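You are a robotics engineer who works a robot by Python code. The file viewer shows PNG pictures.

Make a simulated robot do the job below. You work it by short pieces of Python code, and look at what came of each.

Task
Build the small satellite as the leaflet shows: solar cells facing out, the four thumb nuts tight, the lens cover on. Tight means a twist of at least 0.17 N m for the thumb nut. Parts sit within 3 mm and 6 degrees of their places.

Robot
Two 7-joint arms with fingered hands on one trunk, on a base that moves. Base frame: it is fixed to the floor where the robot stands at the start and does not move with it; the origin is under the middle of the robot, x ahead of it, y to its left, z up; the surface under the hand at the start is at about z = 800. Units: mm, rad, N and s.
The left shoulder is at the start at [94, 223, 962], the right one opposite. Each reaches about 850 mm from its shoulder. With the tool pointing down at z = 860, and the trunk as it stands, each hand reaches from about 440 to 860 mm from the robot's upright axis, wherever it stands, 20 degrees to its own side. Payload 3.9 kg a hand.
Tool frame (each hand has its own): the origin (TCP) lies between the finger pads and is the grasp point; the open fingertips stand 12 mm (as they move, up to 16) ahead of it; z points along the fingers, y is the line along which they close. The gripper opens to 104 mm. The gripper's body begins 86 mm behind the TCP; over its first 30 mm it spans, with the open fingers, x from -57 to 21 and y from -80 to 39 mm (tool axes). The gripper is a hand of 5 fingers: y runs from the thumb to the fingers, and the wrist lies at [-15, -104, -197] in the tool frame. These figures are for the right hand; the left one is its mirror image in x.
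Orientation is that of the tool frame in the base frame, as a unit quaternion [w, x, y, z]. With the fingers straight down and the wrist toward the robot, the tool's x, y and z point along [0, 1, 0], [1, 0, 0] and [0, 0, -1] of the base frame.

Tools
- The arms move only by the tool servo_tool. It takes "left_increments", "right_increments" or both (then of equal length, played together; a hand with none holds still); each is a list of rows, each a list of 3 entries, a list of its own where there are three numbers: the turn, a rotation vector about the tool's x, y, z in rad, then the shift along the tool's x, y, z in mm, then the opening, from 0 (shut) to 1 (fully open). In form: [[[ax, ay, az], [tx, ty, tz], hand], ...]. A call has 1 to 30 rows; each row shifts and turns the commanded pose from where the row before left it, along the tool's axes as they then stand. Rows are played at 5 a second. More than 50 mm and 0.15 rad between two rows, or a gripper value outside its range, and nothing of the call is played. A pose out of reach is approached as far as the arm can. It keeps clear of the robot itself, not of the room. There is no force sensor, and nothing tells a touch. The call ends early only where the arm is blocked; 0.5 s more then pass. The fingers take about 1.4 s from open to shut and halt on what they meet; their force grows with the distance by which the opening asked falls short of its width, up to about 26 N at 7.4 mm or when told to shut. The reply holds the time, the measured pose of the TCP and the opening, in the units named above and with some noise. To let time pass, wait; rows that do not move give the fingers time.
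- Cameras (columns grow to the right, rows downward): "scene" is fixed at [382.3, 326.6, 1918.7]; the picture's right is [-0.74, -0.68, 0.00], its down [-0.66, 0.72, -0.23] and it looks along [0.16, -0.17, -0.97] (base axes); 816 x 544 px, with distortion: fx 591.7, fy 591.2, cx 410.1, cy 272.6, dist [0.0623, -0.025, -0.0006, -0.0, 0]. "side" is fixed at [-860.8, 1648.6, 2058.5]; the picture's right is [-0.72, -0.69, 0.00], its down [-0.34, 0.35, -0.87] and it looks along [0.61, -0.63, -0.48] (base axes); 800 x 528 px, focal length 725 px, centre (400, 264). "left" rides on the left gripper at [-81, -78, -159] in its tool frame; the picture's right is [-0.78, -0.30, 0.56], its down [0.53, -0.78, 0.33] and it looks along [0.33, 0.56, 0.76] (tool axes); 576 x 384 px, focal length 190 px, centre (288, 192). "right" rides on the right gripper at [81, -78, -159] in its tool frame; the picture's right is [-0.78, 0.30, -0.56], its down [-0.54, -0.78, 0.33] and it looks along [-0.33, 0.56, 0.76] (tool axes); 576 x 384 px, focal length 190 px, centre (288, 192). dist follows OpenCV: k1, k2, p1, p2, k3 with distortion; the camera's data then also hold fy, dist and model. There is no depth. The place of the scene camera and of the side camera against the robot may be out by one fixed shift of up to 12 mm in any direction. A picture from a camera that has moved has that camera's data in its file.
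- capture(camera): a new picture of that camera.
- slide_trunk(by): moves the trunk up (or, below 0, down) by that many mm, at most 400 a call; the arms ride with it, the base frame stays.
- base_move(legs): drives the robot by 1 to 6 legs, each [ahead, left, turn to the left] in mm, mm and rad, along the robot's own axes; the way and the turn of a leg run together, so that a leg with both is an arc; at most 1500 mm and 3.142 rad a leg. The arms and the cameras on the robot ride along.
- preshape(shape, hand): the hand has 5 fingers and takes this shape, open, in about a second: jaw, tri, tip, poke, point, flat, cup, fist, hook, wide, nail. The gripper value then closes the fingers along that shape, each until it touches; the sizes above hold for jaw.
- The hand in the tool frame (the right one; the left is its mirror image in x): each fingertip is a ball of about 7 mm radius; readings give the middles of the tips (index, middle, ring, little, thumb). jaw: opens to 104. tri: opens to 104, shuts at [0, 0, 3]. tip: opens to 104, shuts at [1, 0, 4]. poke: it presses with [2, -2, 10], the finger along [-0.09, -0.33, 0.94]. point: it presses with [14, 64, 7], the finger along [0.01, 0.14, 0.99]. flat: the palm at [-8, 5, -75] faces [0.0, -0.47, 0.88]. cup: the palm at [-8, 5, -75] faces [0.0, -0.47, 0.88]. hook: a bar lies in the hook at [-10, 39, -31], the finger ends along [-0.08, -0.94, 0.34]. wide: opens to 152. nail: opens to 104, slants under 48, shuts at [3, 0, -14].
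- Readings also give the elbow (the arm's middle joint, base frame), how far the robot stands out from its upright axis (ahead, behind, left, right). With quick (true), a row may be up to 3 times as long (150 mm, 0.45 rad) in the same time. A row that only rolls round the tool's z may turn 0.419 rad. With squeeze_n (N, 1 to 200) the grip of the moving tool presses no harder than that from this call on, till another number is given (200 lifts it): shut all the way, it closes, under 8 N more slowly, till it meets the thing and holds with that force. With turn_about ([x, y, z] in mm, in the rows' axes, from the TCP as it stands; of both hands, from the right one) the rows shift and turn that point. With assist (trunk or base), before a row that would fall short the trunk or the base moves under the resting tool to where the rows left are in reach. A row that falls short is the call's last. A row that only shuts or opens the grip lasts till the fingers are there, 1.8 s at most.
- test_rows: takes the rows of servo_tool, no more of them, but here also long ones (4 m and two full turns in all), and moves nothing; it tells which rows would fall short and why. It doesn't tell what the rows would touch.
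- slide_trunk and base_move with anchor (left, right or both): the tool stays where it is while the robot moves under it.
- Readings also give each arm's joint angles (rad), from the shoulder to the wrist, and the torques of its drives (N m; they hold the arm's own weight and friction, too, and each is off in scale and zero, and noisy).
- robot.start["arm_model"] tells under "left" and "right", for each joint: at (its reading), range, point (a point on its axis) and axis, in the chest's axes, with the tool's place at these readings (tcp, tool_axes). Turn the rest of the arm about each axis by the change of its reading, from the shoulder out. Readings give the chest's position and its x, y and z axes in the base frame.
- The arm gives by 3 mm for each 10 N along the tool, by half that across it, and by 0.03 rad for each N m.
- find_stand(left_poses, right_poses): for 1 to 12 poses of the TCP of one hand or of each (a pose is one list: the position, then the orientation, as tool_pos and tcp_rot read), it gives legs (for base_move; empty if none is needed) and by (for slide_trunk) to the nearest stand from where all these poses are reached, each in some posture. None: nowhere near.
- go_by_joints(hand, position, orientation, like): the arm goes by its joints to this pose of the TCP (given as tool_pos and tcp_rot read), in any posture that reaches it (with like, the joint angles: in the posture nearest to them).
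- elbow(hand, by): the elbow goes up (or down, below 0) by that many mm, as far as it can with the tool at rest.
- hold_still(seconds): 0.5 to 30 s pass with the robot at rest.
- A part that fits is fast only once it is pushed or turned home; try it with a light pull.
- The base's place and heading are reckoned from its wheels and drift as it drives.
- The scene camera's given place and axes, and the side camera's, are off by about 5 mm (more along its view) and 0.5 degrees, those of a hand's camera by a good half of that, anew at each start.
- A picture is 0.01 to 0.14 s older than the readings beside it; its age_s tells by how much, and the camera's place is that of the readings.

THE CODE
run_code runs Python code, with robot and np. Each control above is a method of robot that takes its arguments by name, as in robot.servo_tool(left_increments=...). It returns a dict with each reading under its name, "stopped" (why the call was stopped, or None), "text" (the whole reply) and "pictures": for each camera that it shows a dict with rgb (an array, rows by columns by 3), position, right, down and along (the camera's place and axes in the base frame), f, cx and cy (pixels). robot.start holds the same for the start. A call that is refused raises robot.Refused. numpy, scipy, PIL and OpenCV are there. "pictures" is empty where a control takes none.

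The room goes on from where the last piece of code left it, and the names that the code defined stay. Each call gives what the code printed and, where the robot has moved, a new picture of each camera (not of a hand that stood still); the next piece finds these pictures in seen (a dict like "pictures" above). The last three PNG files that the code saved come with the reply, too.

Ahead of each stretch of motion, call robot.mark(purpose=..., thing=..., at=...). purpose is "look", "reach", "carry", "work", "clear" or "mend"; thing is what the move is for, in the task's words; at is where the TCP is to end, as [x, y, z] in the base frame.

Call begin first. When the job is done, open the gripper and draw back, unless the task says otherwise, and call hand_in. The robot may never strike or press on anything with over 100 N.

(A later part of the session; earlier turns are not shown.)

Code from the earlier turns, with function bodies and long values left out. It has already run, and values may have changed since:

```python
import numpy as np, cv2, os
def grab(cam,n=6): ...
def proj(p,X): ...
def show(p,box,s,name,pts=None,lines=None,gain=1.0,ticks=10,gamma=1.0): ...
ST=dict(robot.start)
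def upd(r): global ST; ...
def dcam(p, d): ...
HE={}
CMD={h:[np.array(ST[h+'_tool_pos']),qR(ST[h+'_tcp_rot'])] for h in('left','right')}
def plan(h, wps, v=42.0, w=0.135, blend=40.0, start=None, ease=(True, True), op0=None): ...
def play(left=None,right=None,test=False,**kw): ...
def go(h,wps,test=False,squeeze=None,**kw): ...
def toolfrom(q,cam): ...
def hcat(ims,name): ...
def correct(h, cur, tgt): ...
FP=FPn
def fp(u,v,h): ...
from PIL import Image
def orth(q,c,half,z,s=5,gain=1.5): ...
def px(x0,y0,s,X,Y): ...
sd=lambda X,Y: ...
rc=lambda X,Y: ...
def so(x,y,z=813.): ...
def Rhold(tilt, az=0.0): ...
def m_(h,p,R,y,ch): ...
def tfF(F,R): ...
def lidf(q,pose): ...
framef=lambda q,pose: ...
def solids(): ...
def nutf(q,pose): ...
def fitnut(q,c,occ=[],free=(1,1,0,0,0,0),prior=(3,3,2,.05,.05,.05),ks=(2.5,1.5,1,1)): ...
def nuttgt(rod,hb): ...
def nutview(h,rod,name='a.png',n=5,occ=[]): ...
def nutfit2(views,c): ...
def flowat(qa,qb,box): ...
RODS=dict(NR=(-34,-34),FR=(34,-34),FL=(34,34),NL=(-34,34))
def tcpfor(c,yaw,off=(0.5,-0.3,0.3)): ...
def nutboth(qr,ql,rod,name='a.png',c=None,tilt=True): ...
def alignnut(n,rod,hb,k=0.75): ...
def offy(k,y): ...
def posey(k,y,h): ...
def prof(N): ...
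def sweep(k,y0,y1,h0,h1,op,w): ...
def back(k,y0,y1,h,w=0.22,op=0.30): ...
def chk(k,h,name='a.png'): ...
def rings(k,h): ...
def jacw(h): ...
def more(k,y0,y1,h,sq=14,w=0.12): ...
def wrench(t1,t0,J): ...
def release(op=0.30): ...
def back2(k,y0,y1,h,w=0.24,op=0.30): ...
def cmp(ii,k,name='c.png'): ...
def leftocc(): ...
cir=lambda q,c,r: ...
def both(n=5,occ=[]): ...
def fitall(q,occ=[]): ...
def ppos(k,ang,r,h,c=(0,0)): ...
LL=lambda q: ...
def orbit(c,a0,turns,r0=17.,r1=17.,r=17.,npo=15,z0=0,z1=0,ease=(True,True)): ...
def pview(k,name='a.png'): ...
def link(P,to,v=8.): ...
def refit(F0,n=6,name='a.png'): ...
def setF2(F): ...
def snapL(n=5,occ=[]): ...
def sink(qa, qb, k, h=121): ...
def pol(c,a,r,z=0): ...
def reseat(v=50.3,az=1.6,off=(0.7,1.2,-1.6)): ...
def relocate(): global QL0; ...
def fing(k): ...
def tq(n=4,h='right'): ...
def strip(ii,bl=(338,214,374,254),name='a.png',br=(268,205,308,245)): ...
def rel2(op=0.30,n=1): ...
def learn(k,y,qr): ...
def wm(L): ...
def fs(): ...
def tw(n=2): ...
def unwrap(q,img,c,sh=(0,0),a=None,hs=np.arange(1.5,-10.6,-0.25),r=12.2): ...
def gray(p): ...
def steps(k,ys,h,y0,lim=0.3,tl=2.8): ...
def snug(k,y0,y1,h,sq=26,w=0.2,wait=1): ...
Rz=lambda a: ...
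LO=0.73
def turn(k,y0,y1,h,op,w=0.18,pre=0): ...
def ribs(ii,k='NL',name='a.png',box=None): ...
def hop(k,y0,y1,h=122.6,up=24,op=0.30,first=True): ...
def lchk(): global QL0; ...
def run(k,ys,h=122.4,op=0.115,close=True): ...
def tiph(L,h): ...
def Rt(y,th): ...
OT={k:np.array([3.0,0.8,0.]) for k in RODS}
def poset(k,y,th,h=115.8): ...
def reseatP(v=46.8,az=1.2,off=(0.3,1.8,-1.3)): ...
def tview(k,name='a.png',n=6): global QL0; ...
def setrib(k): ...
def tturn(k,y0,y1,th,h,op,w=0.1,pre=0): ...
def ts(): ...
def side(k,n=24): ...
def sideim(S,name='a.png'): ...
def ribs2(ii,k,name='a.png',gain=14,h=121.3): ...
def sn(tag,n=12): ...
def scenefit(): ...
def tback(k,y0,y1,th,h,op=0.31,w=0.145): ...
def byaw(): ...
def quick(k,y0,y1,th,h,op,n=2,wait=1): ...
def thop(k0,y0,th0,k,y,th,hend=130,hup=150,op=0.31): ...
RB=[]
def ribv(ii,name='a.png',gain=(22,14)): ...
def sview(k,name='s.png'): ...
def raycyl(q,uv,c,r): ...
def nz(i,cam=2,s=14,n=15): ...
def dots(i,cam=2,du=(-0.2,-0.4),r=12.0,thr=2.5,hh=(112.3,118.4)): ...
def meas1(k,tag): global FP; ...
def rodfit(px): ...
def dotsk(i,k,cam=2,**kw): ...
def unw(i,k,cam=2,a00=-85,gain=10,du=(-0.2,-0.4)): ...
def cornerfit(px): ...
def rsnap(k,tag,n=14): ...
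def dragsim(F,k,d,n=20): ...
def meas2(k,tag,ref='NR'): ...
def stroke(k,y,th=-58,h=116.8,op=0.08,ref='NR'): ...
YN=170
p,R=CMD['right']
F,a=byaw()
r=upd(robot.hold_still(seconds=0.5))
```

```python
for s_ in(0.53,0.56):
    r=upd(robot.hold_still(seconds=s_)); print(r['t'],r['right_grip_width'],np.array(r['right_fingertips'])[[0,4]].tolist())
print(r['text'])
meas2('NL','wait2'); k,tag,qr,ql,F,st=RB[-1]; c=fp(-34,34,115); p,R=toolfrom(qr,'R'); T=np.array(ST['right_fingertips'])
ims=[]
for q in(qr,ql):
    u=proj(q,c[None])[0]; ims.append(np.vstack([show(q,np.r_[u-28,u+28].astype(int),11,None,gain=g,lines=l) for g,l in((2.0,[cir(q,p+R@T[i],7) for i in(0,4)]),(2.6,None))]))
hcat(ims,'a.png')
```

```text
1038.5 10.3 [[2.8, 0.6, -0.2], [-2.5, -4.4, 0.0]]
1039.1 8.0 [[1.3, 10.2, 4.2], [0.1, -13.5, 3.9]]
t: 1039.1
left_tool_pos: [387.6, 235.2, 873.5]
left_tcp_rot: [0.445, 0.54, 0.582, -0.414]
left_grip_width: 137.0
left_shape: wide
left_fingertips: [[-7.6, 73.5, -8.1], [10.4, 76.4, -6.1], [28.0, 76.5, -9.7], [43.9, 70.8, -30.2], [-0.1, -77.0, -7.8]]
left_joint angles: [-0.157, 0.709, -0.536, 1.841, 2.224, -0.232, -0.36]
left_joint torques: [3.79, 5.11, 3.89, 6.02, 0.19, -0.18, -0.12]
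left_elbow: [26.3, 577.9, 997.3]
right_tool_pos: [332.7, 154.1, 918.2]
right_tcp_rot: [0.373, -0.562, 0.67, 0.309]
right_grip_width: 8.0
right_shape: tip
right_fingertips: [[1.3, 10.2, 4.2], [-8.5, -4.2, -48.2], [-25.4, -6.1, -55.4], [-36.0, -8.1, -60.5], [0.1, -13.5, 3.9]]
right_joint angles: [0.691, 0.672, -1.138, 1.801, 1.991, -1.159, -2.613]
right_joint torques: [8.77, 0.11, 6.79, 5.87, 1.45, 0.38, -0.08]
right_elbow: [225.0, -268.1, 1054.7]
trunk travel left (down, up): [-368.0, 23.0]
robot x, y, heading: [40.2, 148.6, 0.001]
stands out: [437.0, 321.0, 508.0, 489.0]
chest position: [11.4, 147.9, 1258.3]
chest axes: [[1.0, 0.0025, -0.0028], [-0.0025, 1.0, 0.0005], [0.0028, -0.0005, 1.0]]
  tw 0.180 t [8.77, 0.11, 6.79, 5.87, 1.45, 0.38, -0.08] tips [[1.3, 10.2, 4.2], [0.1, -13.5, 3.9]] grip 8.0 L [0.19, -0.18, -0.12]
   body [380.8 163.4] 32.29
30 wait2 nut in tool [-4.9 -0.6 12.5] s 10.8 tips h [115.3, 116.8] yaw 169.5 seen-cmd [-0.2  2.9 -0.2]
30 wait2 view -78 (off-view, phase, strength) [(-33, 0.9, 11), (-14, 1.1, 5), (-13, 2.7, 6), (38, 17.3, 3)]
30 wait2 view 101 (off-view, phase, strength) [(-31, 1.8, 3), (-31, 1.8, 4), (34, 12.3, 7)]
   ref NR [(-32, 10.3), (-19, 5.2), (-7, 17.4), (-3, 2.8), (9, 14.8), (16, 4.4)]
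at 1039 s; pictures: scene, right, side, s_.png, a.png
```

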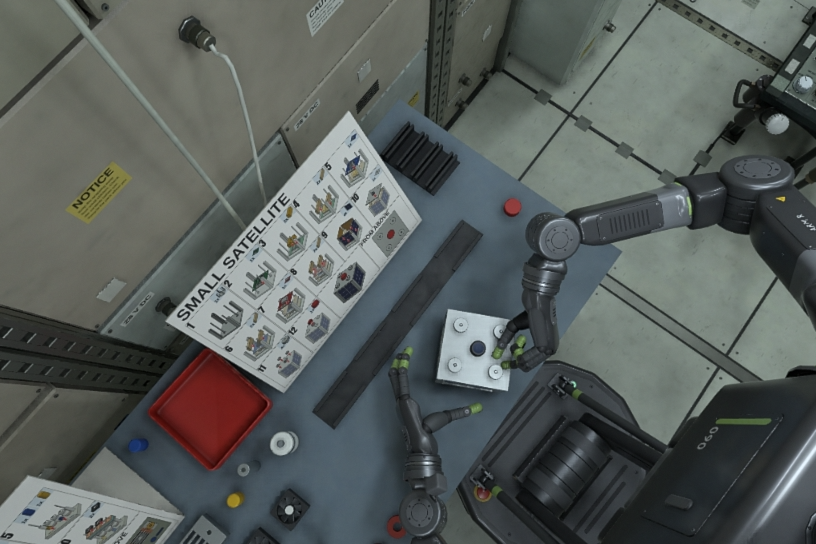

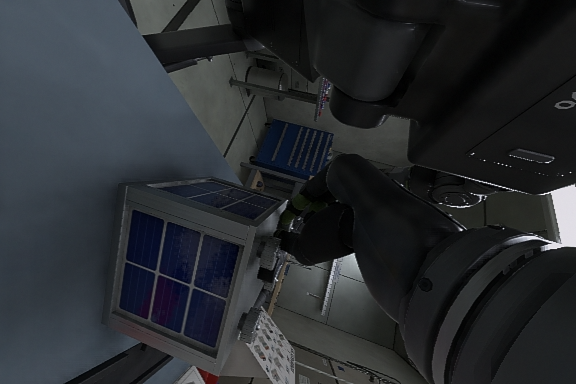

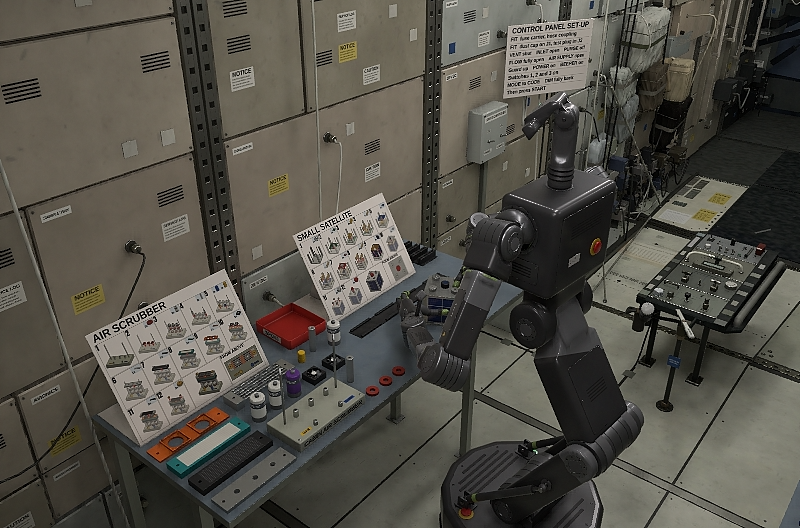

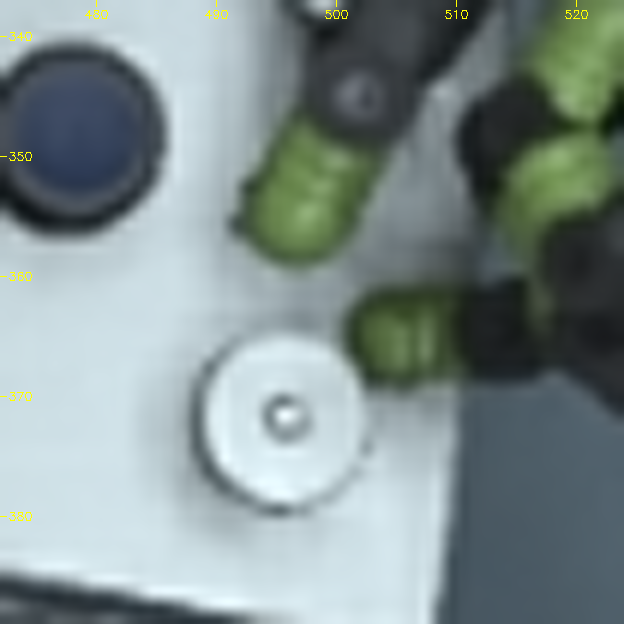

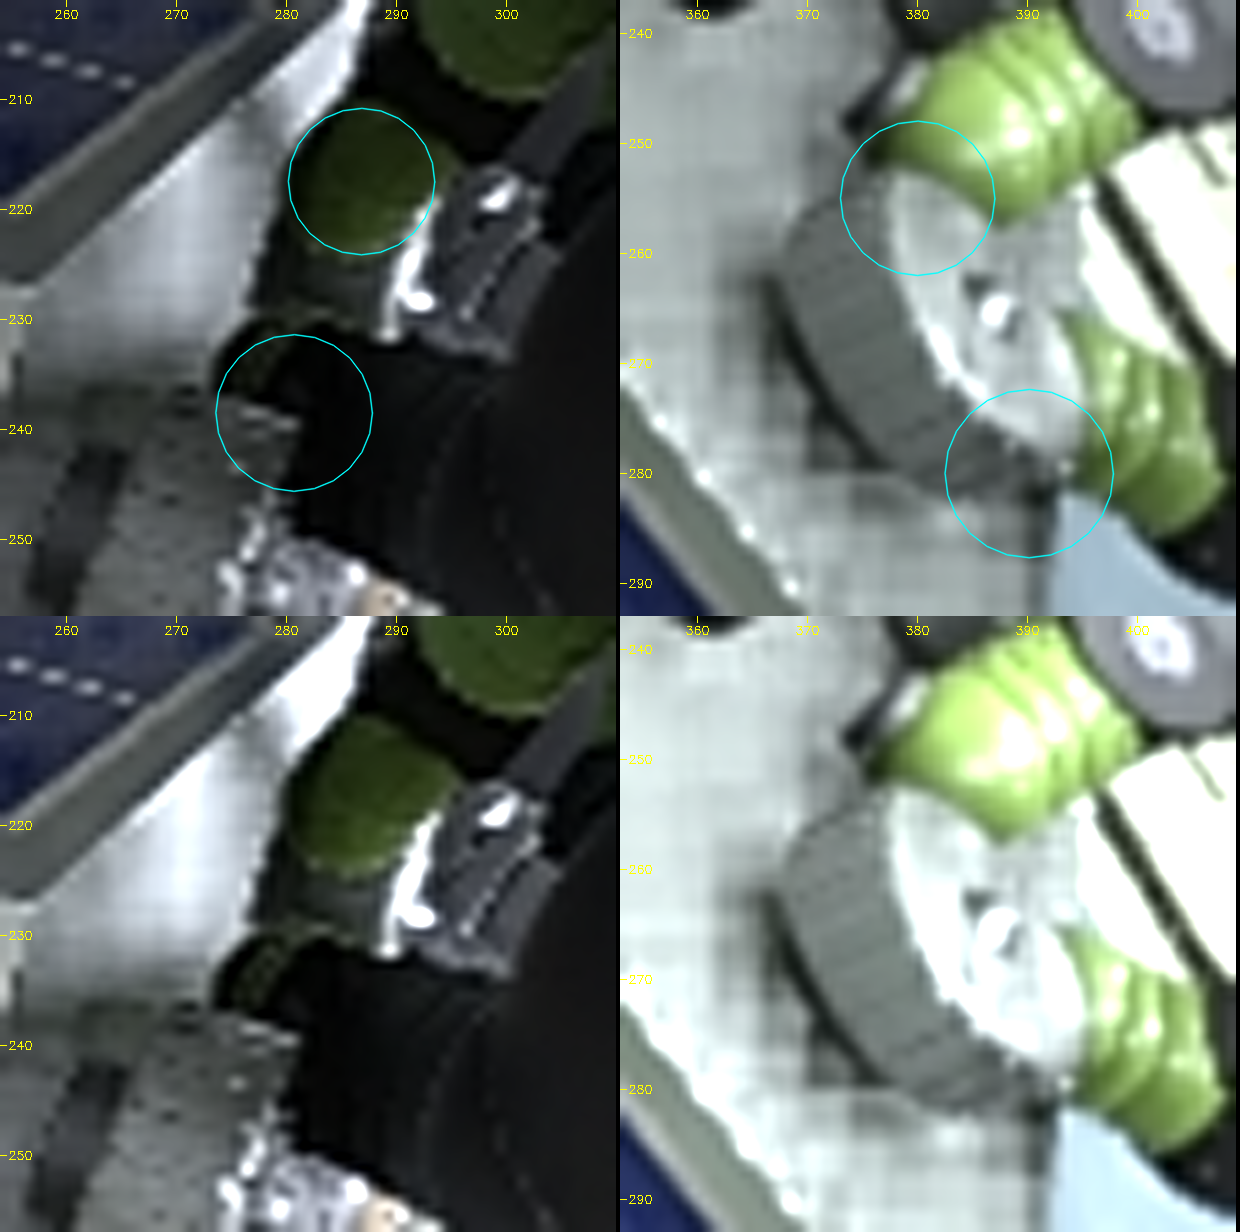

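```python
qs=dcam(grab('scene',8),HE['S'])
setF2(rodfit({'NL':(495.7,371.7),'FL':(455.3,365.2),'FR':(461,324.8)}))
F,a=byaw(); setF2((F[0]+[0.08,0.2,0],F[1])); F,a=byaw()
u=proj(qs,fp(0,0,106)[None])[0]; sq=proj(qs,np.array([fp(a,b,106.1) for a,b in((-60,-60),(60,-60),(60,60),(-60,60),(-60,-60))]))
Image.fromarray(show(qs,np.r_[u-90,u+90].astype(int),5,None,gain=1.1,lines=[sq])).save('s.png')
off=np.array((0.6,1.8,-2.0)); Rn=Rhold(15,1.2); pn=fp(0.4,46.0,69.3)-off; ppre=fp(0.4,86,71)-off
PL=plan('left',[(ppre,Rn,0.93,20),(pn,Rn,0.93,10)],blend=10,w=0.1,op0=0.9)
T=np.array(ST['left_fingertips'])
for p,R,o in PL: print([((p+R@T[i]-FP[0])@FP[1]).round(0)[:2].tolist() for i in(0,1,4)])
play(left=PL,test=True)
```

```text
rods -> [377.5 169.7] 33.22 [[0.4, 0.1], [-0.4, 0.0], [-0.1, -0.2]]
   body [377.2 169.1] 32.34
   body [377.2 169.1] 32.39
[[110.0, 25.0], [114.0, 26.0], [-24.0, 93.0]]
[[104.0, 36.0], [108.0, 38.0], [-35.0, 93.0]]
[[98.0, 49.0], [102.0, 51.0], [-46.0, 93.0]]
[[91.0, 62.0], [94.0, 64.0], [-57.0, 92.0]]
[[83.0, 75.0], [86.0, 78.0], [-66.0, 92.0]]
[[76.0, 86.0], [79.0, 89.0], [-75.0, 89.0]]
[[72.0, 82.0], [75.0, 85.0], [-78.0, 81.0]]
[[72.0, 73.0], [75.0, 76.0], [-78.0, 71.0]]
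[[72.0, 64.0], [75.0, 67.0], [-78.0, 62.0]]
[[72.0, 55.0], [75.0, 58.0], [-78.0, 54.0]]
[[72.0, 52.0], [75.0, 55.0], [-78.0, 51.0]]
11 rows; every row is in reach
left fingertips at the last pose, as now bent (base frame): [[411.0, 251.0, 878.0], [410.0, 256.0, 860.0], [406.0, 262.0, 845.0], [389.0, 279.0, 834.0], [284.0, 170.0, 871.0]]
at 1039 s; pictures: scene, side, s.png
```

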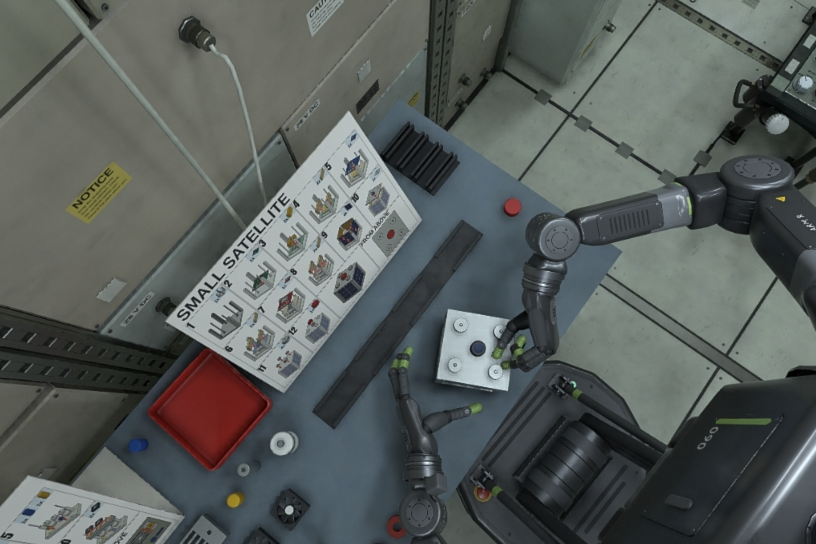

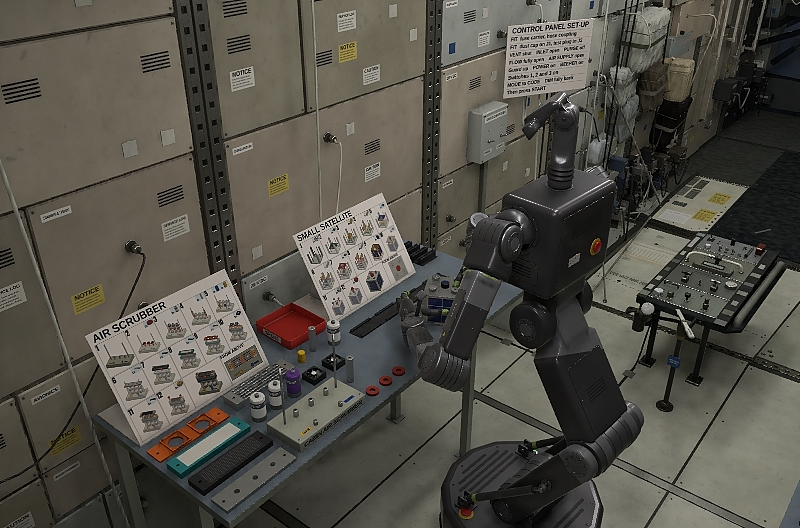

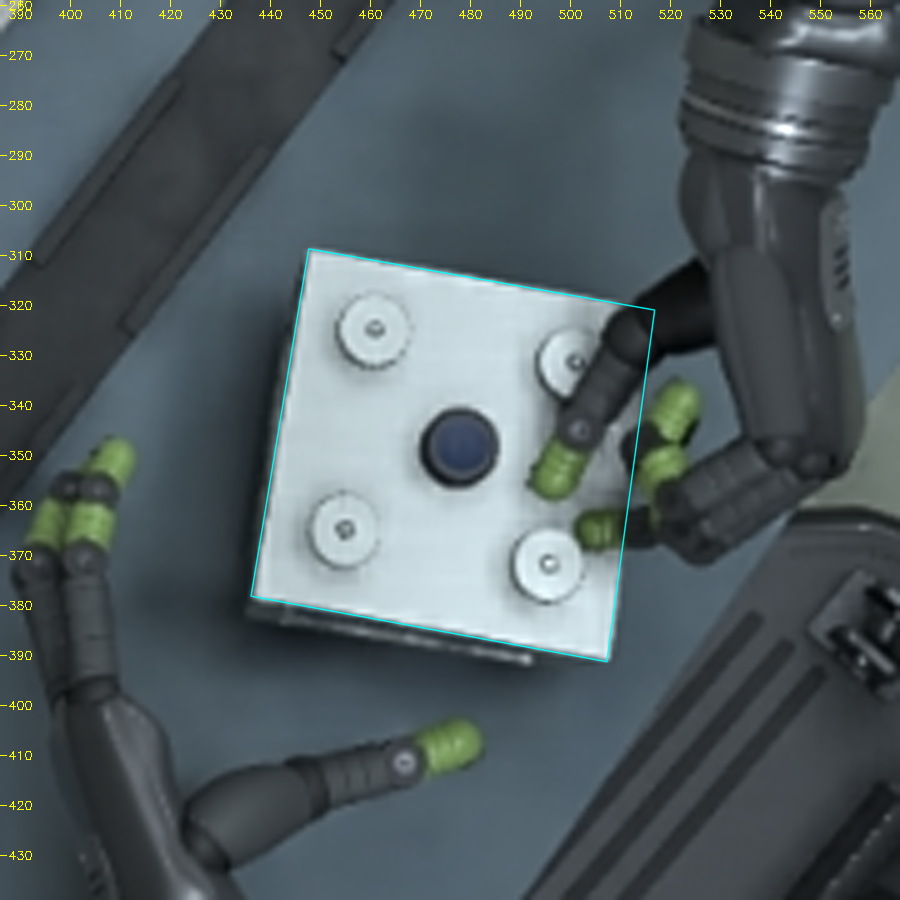

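```python
robot.mark(purpose='mend',thing='satellite',at=pn.round().tolist())
p0,R0=CMD['right']; PR=plan('right',[(p0+[0,-2,32],R0,0.30,10)])
PR=[(p,R,0.09 if i<2 else o) for i,(p,R,o) in enumerate(PR)]
play(left=PL,right=PR,squeeze_n=26)
F,a=byaw(); lchk(); print(ST['left_joint torques'])
qs=dcam(grab('scene',6),HE['S']); Image.fromarray(show(qs,np.r_[u-90,u+90].astype(int),5,None,gain=1.1)).save('s.png')
```

```text
t 1042.5 left pos [353.1 206.4 870.3] yaw 33.2 err [ 0.7 -0.2 -0.8] rot [ 5. -3. -5.] grip 141.2 q [-0.58  0.19 -0.35  2.    1.98  0.08 -0.6 ]
t 1042.5 right pos [331.1 154.2 950. ] yaw 169.7 err [ 0.3 -1.6 -0.8] rot [ 1. -8. -4.] grip 29.7 q [ 0.73  0.69 -1.11  1.86  2.   -1.17 -2.54]
   body [376.9 169.2] 32.06
camfit L edges 126 0.11 holes 0 moved [-0.27  0.06  1.02]
left seen [352.3 208.9 870.3] yaw 33.64 minus cmd [-0.2  2.3 -0.8] [4.1 1.  1.6]
left tips [[76.9, 56.5, 78.5], [77.9, 59.0, 61.3], [-79.2, 54.2, 72.5]] 141.2
[-1.44, -0.66, 0.2, 7.06, -0.16, -0.48, -0.13]
at 1043 s; pictures: scene, right, left, side, s.png
```

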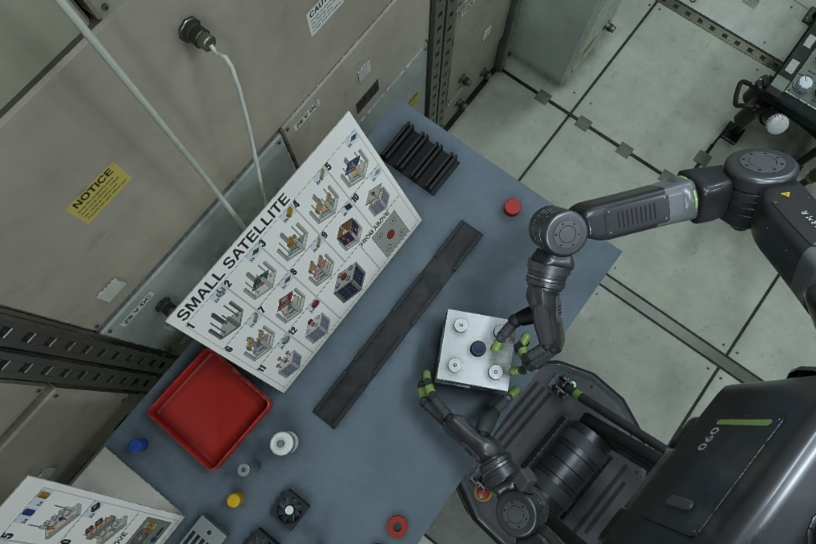

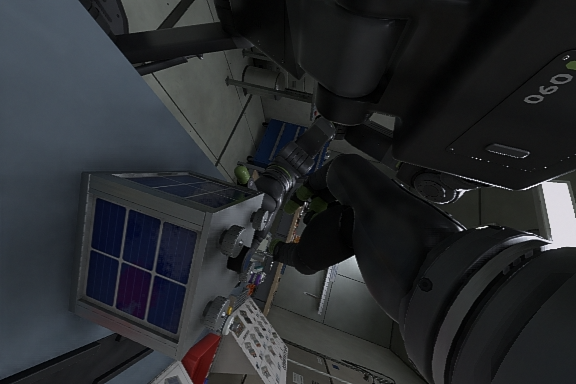

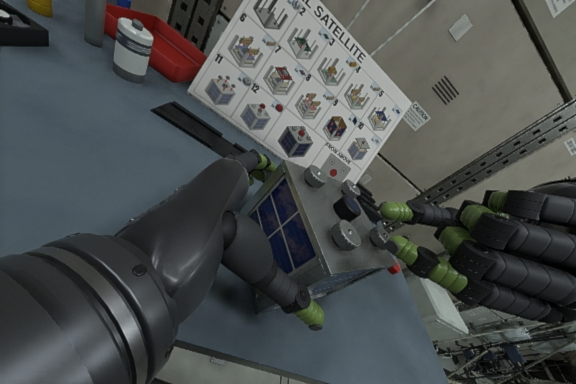

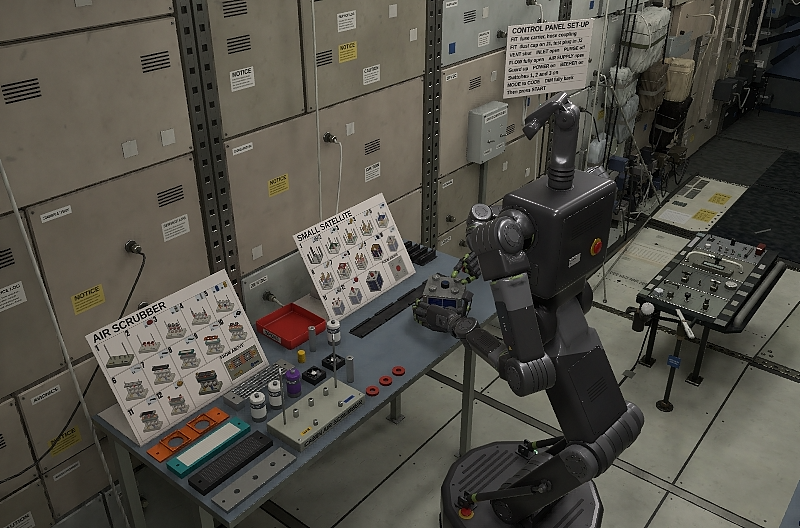

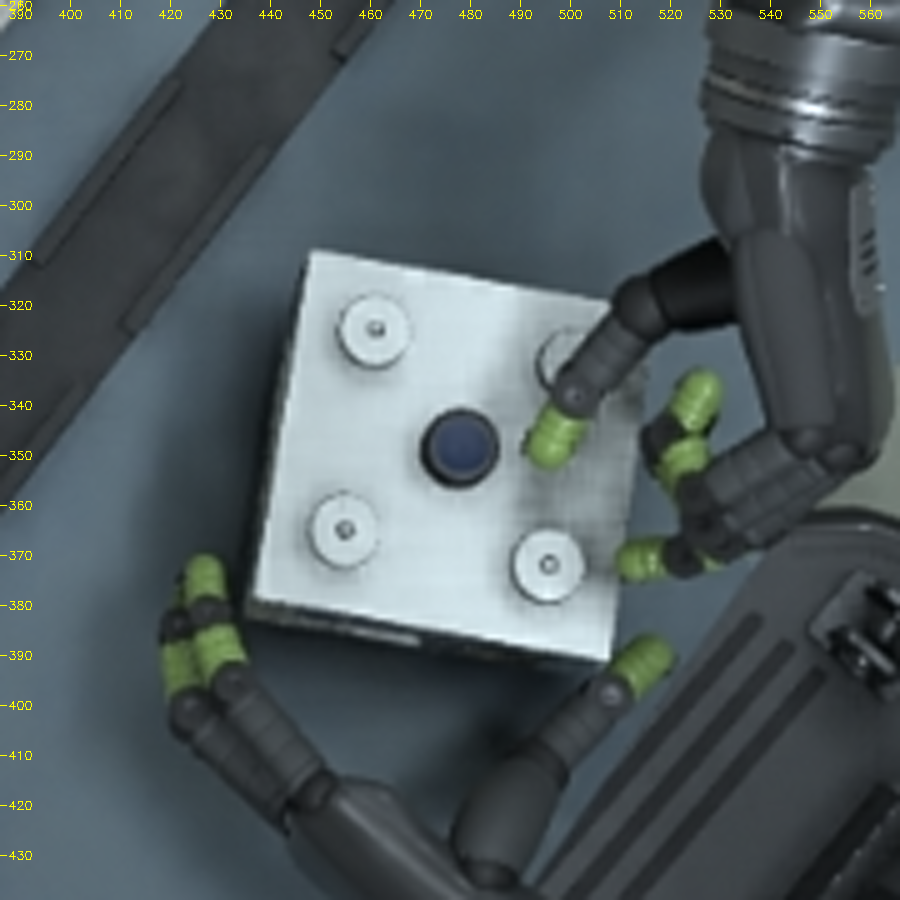

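```python
F,a=byaw(); setF2((F[0]+[0.08,0.2,0],F[1]))
p0,R0=CMD['left']; play(left=[(p0,R0,LO),(p0,R0,LO)],squeeze_n=26)
F,a=byaw(); setF2((F[0]+[0.08,0.2,0],F[1])); v=lchk()
FT=(np.array([386.,149.,FP[0][2]]),Rz(17.)); pt,Rt_=correct('left',FP,FT)
PL=plan('left',[(pt,Rt_,LO,4)],w=0.04,op0=LO); print(len(PL))
FPs=FP; setF2(FT); YN=151; PIN=np.array([0,0,3.5]); OT['NL']=np.array([3.1,-0.7,0.])
PR=plan('right',[(*poset('NL',YN,-58,146),0.30,5)],w=0.06); setF2(FPs)
if v<50:
    play(left=PL,right=PR,squeeze_n=26); setF2(FT); F,a=byaw(); setF2((F[0]+[0.08,0.2,0],F[1])); F,a=byaw(); lchk()
qs=dcam(grab('scene',6),HE['S']); u=proj(qs,fp(0,0,106)[None])[0]; sq=proj(qs,np.array([fp(a,b,106.1) for a,b in((-60,-60),(60,-60),(60,60),(-60,60),(-60,-60))]))
Image.fromarray(show(qs,np.r_[u-90,u+90].astype(int),5,None,gain=1.1,lines=[sq])).save('s.png')
```

```text
body [376.9 169.2] 32.06
t 1043.9 left pos [351.4 207.5 870.2] yaw 33.3 err [-1.   0.9 -0.9] rot [ 6. -4. -4.] grip 120.5 q [-0.58  0.18 -0.34  2.    1.98  0.07 -0.61]
   body [376.9 169.3] 32.08
camfit L edges 103 0.07 holes 0 moved [1.73 0.9  0.14]
left seen [352.9 209.1 869.6] yaw 33.80 minus cmd [ 0.5  2.5 -1.5] [ 4.  -4.6  4.4]
left tips [[67.5, 50.0, 76.7], [65.3, 51.3, 59.7], [-66.4, 47.9, 69.6]] 120.5
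9
t 1046.7 left pos [372.4 192.  867.5] yaw 19.3 err [ 0.5  0.8 -3.6] rot [ 1. -9. 14.] grip 117.3 q [-0.32  0.49 -0.55  1.94  2.23  0.09 -0.59]
t 1046.7 right pos [342.  169.4 945.7] yaw 150.5 err [ 3.  -0.3 -2. ] rot [-3.  0. -9.] grip 30.1 q [ 0.65  0.76 -1.14  2.04  1.78 -0.8  -2.23]
   body [390.2 149.3] 18.83
   body [390.2 149.3] 18.85
camfit L edges 111 0.11 holes 0 moved [ 0.62  1.98 -1.27]
left seen [374.  194.1 868.8] yaw 19.53 minus cmd [ 2.1  2.8 -2.3] [-2.4 -8.3 18.6]
left tips [[65.9, 48.3, 76.2], [64.4, 50.4, 58.7], [-66.2, 48.7, 69.1]] 117.3
at 1047 s; pictures: scene, right, left, side, s.png
```

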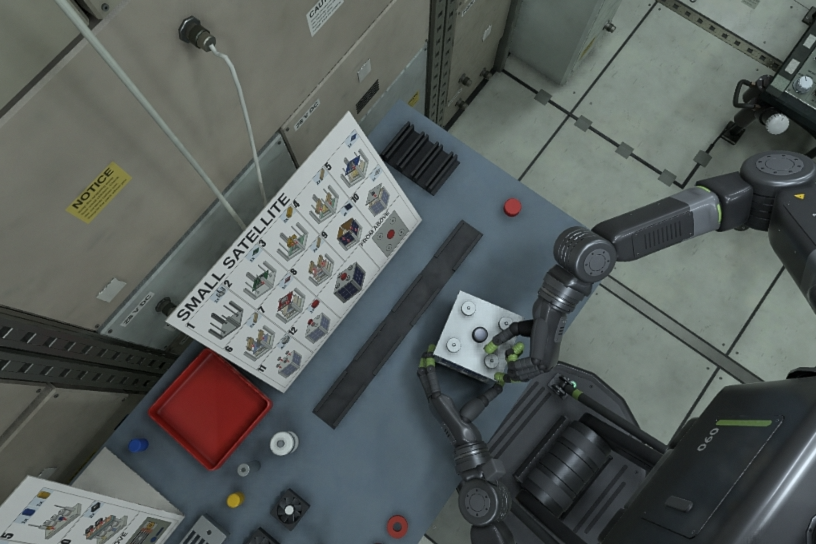

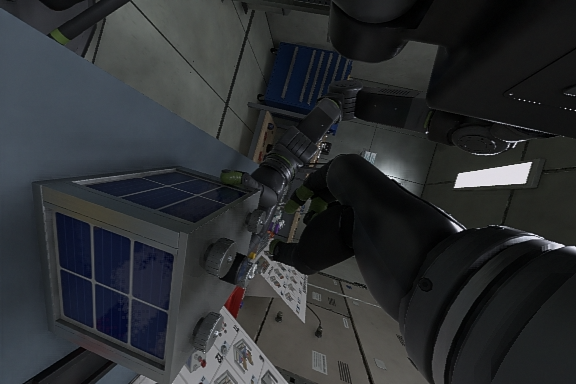

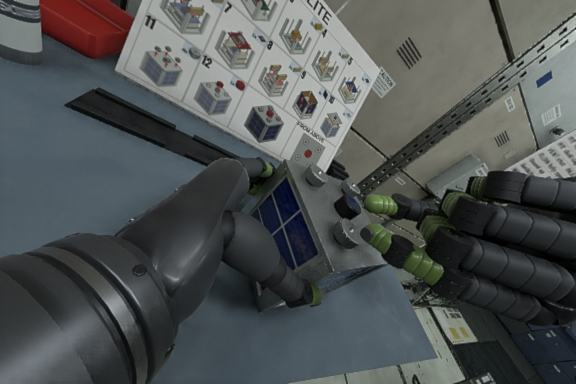

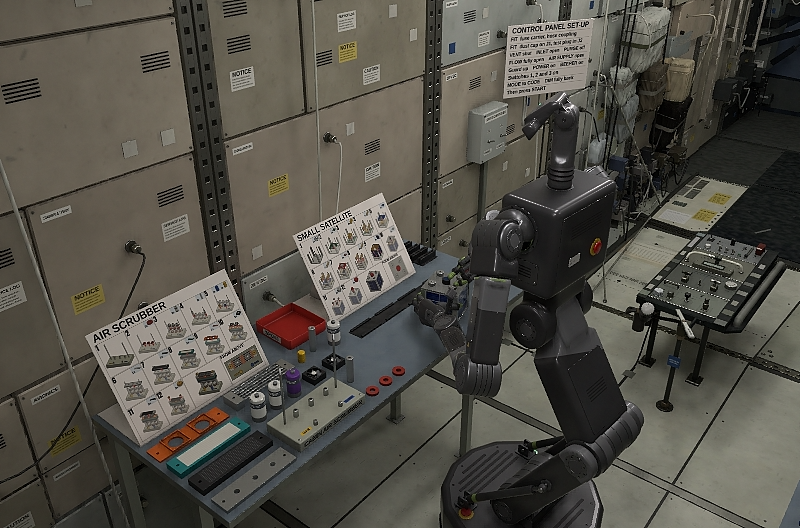

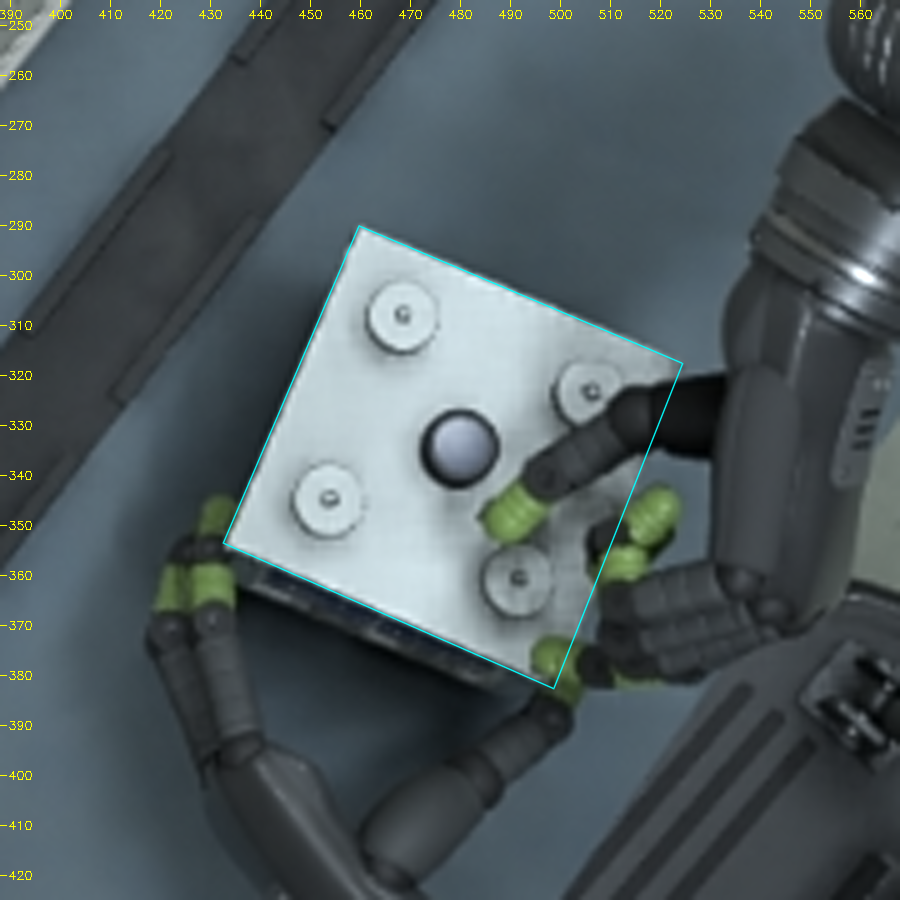

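```python
robot.mark(purpose='reach',thing='thumb nut',at=poset('NL',153,-58,117)[0].round().tolist())
YN=153; OT['NL']=np.array([3.4,-0.6,0.]); PIN=np.array([0,0,3.5])
go('right',[(*poset('NL',YN,-58,130),0.30,10),(*poset('NL',YN,-58,116.9),0.30,6)],w=0.1,blend=4); SV=[]; meas2('NL','o153')
```

```text
t 1048.1 right pos [344.4 166.4 916.8] yaw 152.5 err [ 2.  -2.2 -1.8] rot [-5. -2. -9.] grip 30.1 q [ 0.61  0.73 -1.14  1.95  1.82 -0.84 -2.37]
  tw 0.184 t [7.86, 3.01, 7.16, 5.18, 0.95, 0.29, 0.02] tips [[0.3, 23.0, 3.8], [0.0, -23.3, 3.0]] grip 30.1 L [-0.04, -1.48, -0.05]
   body [390.1 149. ] 18.75
31 o153 nut in tool [0.5 0.4 3.5] s 0.3 tips h [116.2, 117.2] yaw 152.0 seen-cmd [ 3.4 -1.3 -0.1]
31 o153 view -94 (off-view, phase, strength) [(-41, 7.7, 10), (-22, 9.0, 8), (14, 9.6, 4), (15, 9.8, 3), (25, 2.4, 10), (32, 8.8, 5), (43, 2.0, 11), (43, 2.2, 9)]
31 o153 view 128 (off-view, phase, strength) [(-44, 10.9, 6), (-28, 8.9, 4), (-26, 11.1, 5), (11, 12.2, 4), (20, 3.3, 3), (34, 16.5, 3)]
   ref NR [(-11, 9.4), (7, 8.9), (7, 9.0), (18, 2.5), (19, 2.7), (26, 9.9), (36, 2.4), (37, 3.1)]
at 1048 s; pictures: scene, right, side, s_.png
```

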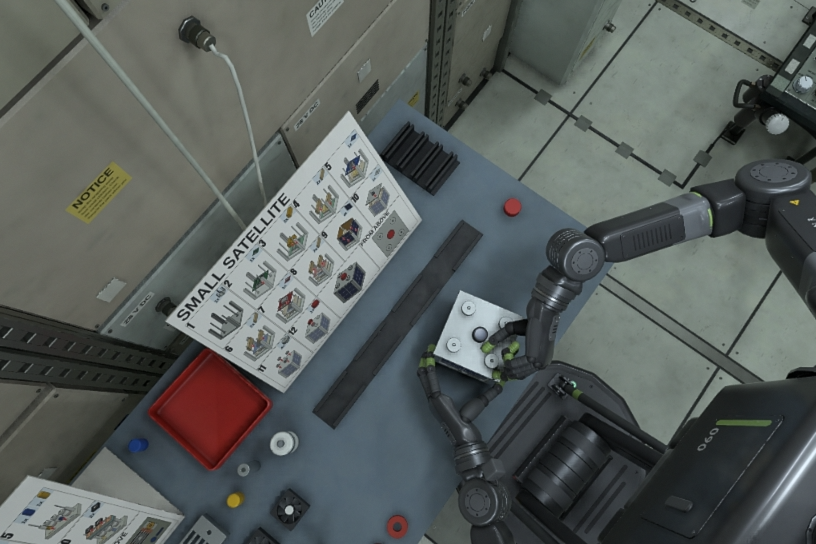

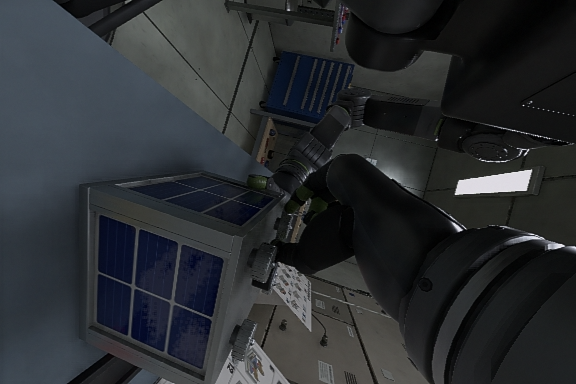

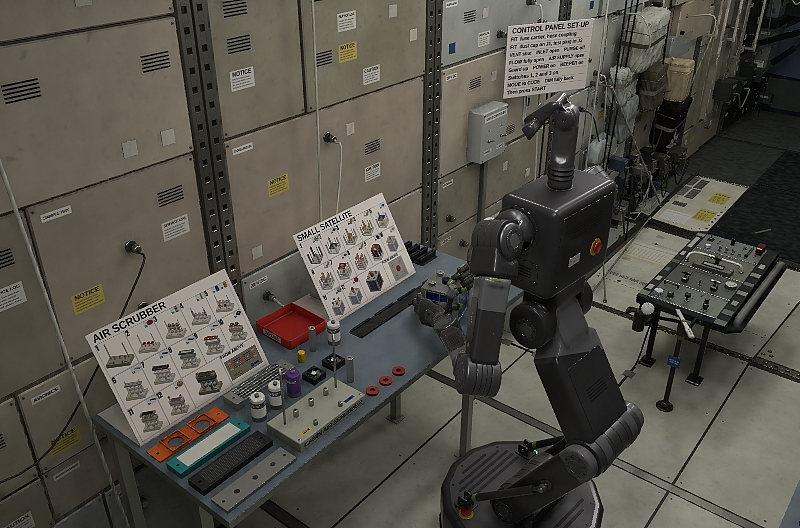

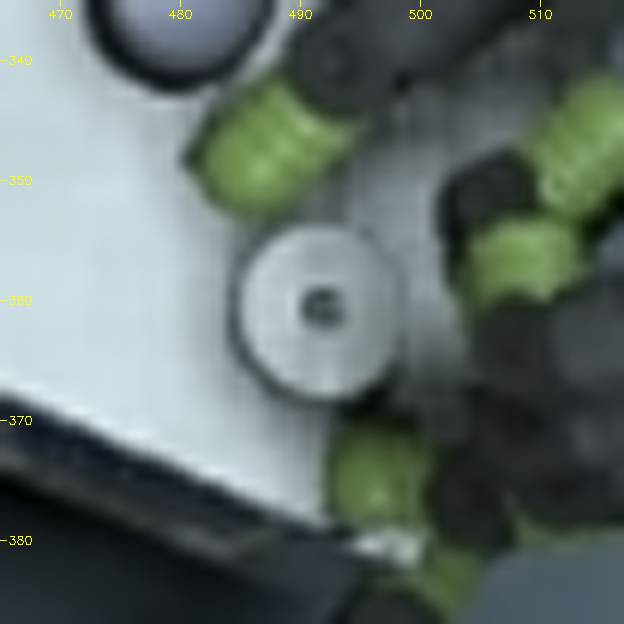

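```python
robot.mark(purpose='work',thing='thumb nut',at=poset('NL',120,-58,117)[0].round().tolist())
p,R=CMD['right']; play(right=[(p,R,0.10),(p,R,0.10)],squeeze_n=26); meas2('NL','c153')
def last(): 
    k,tag,qr,ql,F,st=RB[-1]; p,R=toolfrom(qr,'R'); c=F[0]+F[1]@[RODS[k][0]-0.6,RODS[k][1]-0.4,116.3]; f=R[:,2]*[1,1,0]; f/=np.linalg.norm(f); return (c-p-R@[0.5,0,3.1])@f
Image.fromarray(np.vstack([unw(j,'NL',2,-120,14) for j in(23,24,27,28,29,31,32)]+[unw(j,'NL',3,100,12) for j in(31,32)])).save('b.png')
```

```text
t 1049.7 right pos [347.  167.9 917.4] yaw 152.4 err [ 4.6 -0.7 -1.2] rot [ -2.  -2. -10.] grip 16.4 q [ 0.61  0.73 -1.14  1.94  1.82 -0.84 -2.37]
  tw 0.119 t [7.32, 5.73, 6.16, 5.16, 0.78, -0.12, 0.05] tips [[1.0, 14.0, 3.9], [0.7, -16.5, 1.5]] grip 16.4 L [-0.05, -1.27, -0.06]
   body [389.9 148. ] 18.58
32 c153 nut in tool [1.4 0.2 1.1] s -2.2 tips h [115.1, 116.8] yaw 151.9 seen-cmd [ 4.2  0.2 -0.7]
32 c153 view -94 (off-view, phase, strength) [(-40, 9.7, 5), (-22, 9.3, 8), (14, 9.3, 3), (26, 3.3, 10), (26, 3.5, 9), (34, 11.7, 3)]
32 c153 view 128 (off-view, phase, strength) [(-35, 1.9, 5), (-19, 0.6, 3), (-14, 4.9, 3)]
   ref NR [(6, 8.7), (7, 8.9), (7, 9.0), (19, 2.9), (19, 3.1), (25, 9.6), (25, 9.7), (36, 2.5), (37, 2.9), (37, 3.4), (38, 3.9)]
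at 1050 s; pictures: scene, right, side, s_.png, b.png
```

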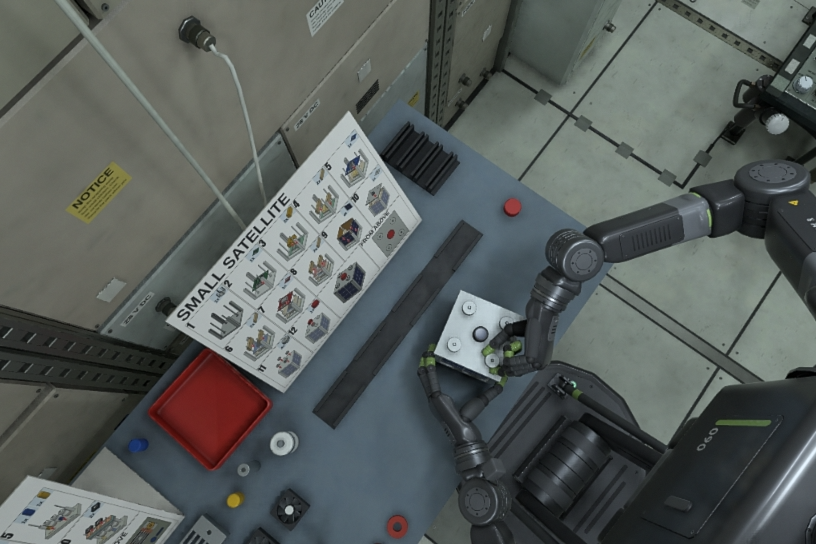

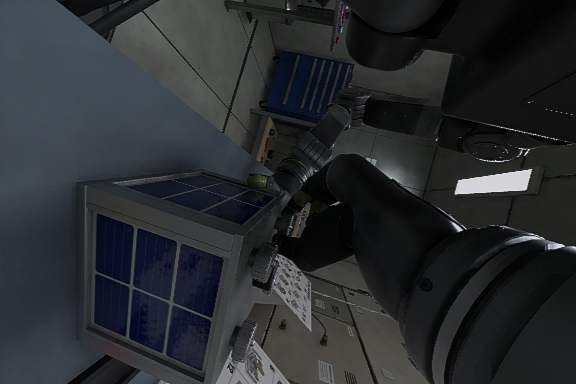

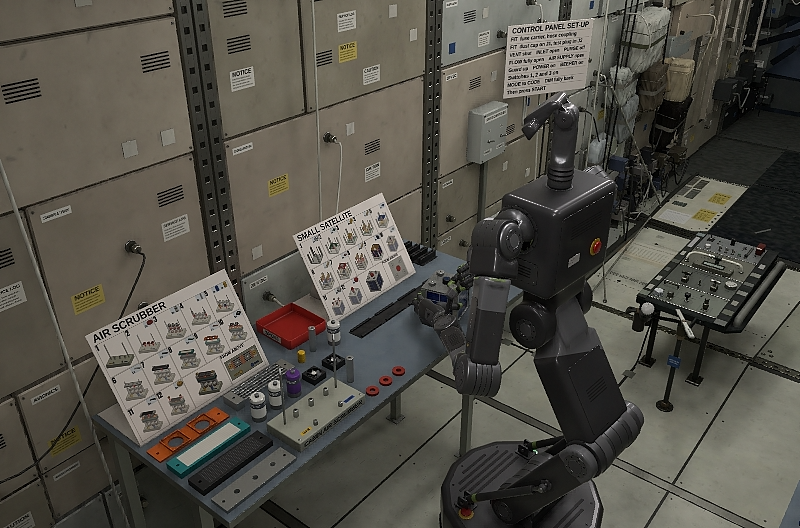

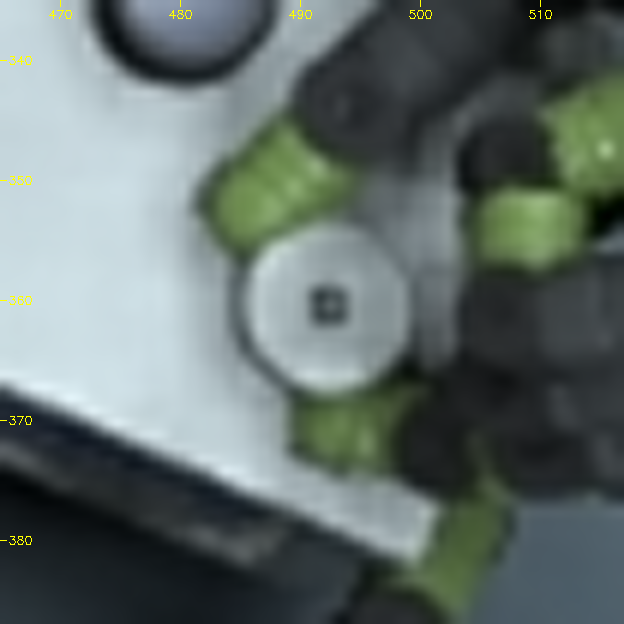

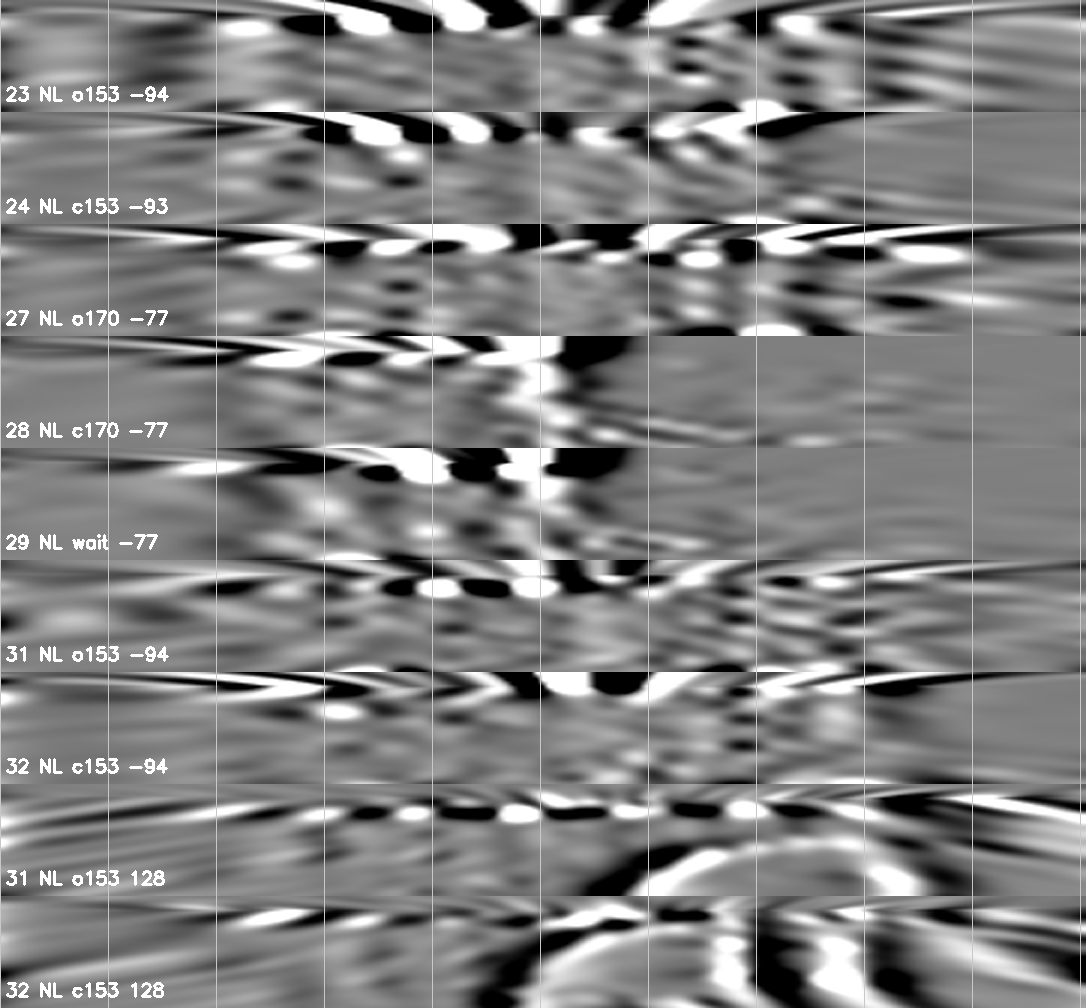

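```python
BK=0.
def stroke(k,y,bk=0.,th=-58,h=116.9,op=0.08,ref='NR'):
    p,R=poset(k,y,th,h); f=R[:,2]*[1,1,0]; f/=np.linalg.norm(f)
    play(right=[(p-bk*f,R,op)],squeeze_n=26,quick=True); meas2(k,'%d'%y,ref)
stroke('NL',143,bk=2.0,op=0.09); hcat(SV[-2:],'s.png')
```

```text
t 1050.4 right pos [344.  168.2 918.3] yaw 142.7 err [ 3.3  0.9 -0.3] rot [-1. -4. -5.] grip 13.8 q [ 0.58  0.78 -1.18  2.05  1.64 -0.63 -2.16]
  tw 0.072 t [4.91, 7.75, 3.18, 3.64, 0.21, -0.66, 0.18] tips [[1.4, 10.4, 2.9], [-1.3, -13.1, 2.2]] grip 13.8 L [-0.02, 0.1, 0.01]
   body [387.7 144.8] 18.28
33 143 nut in tool [ 3.9 -0.  -0.5] s -4.9 tips h [116.6, 119.3] yaw 142.3 seen-cmd [5.2 0.7 0.6]
33 143 view -103 (off-view, phase, strength) [(-1, 3.7, 8), (0, 4.0, 6), (29, 14.9, 3), (29, 15.1, 8)]
33 143 view 127 (off-view, phase, strength) [(-18, 1.0, 3), (34, 16.5, 6), (39, 4.0, 6)]
   ref NR [(-17, 8.4), (1, 8.6), (13, 2.3), (19, 8.4), (19, 8.7), (20, 9.2), (31, 2.5), (31, 2.7)]
at 1050 s; pictures: scene, right, left, side, s_.png, s.png
```

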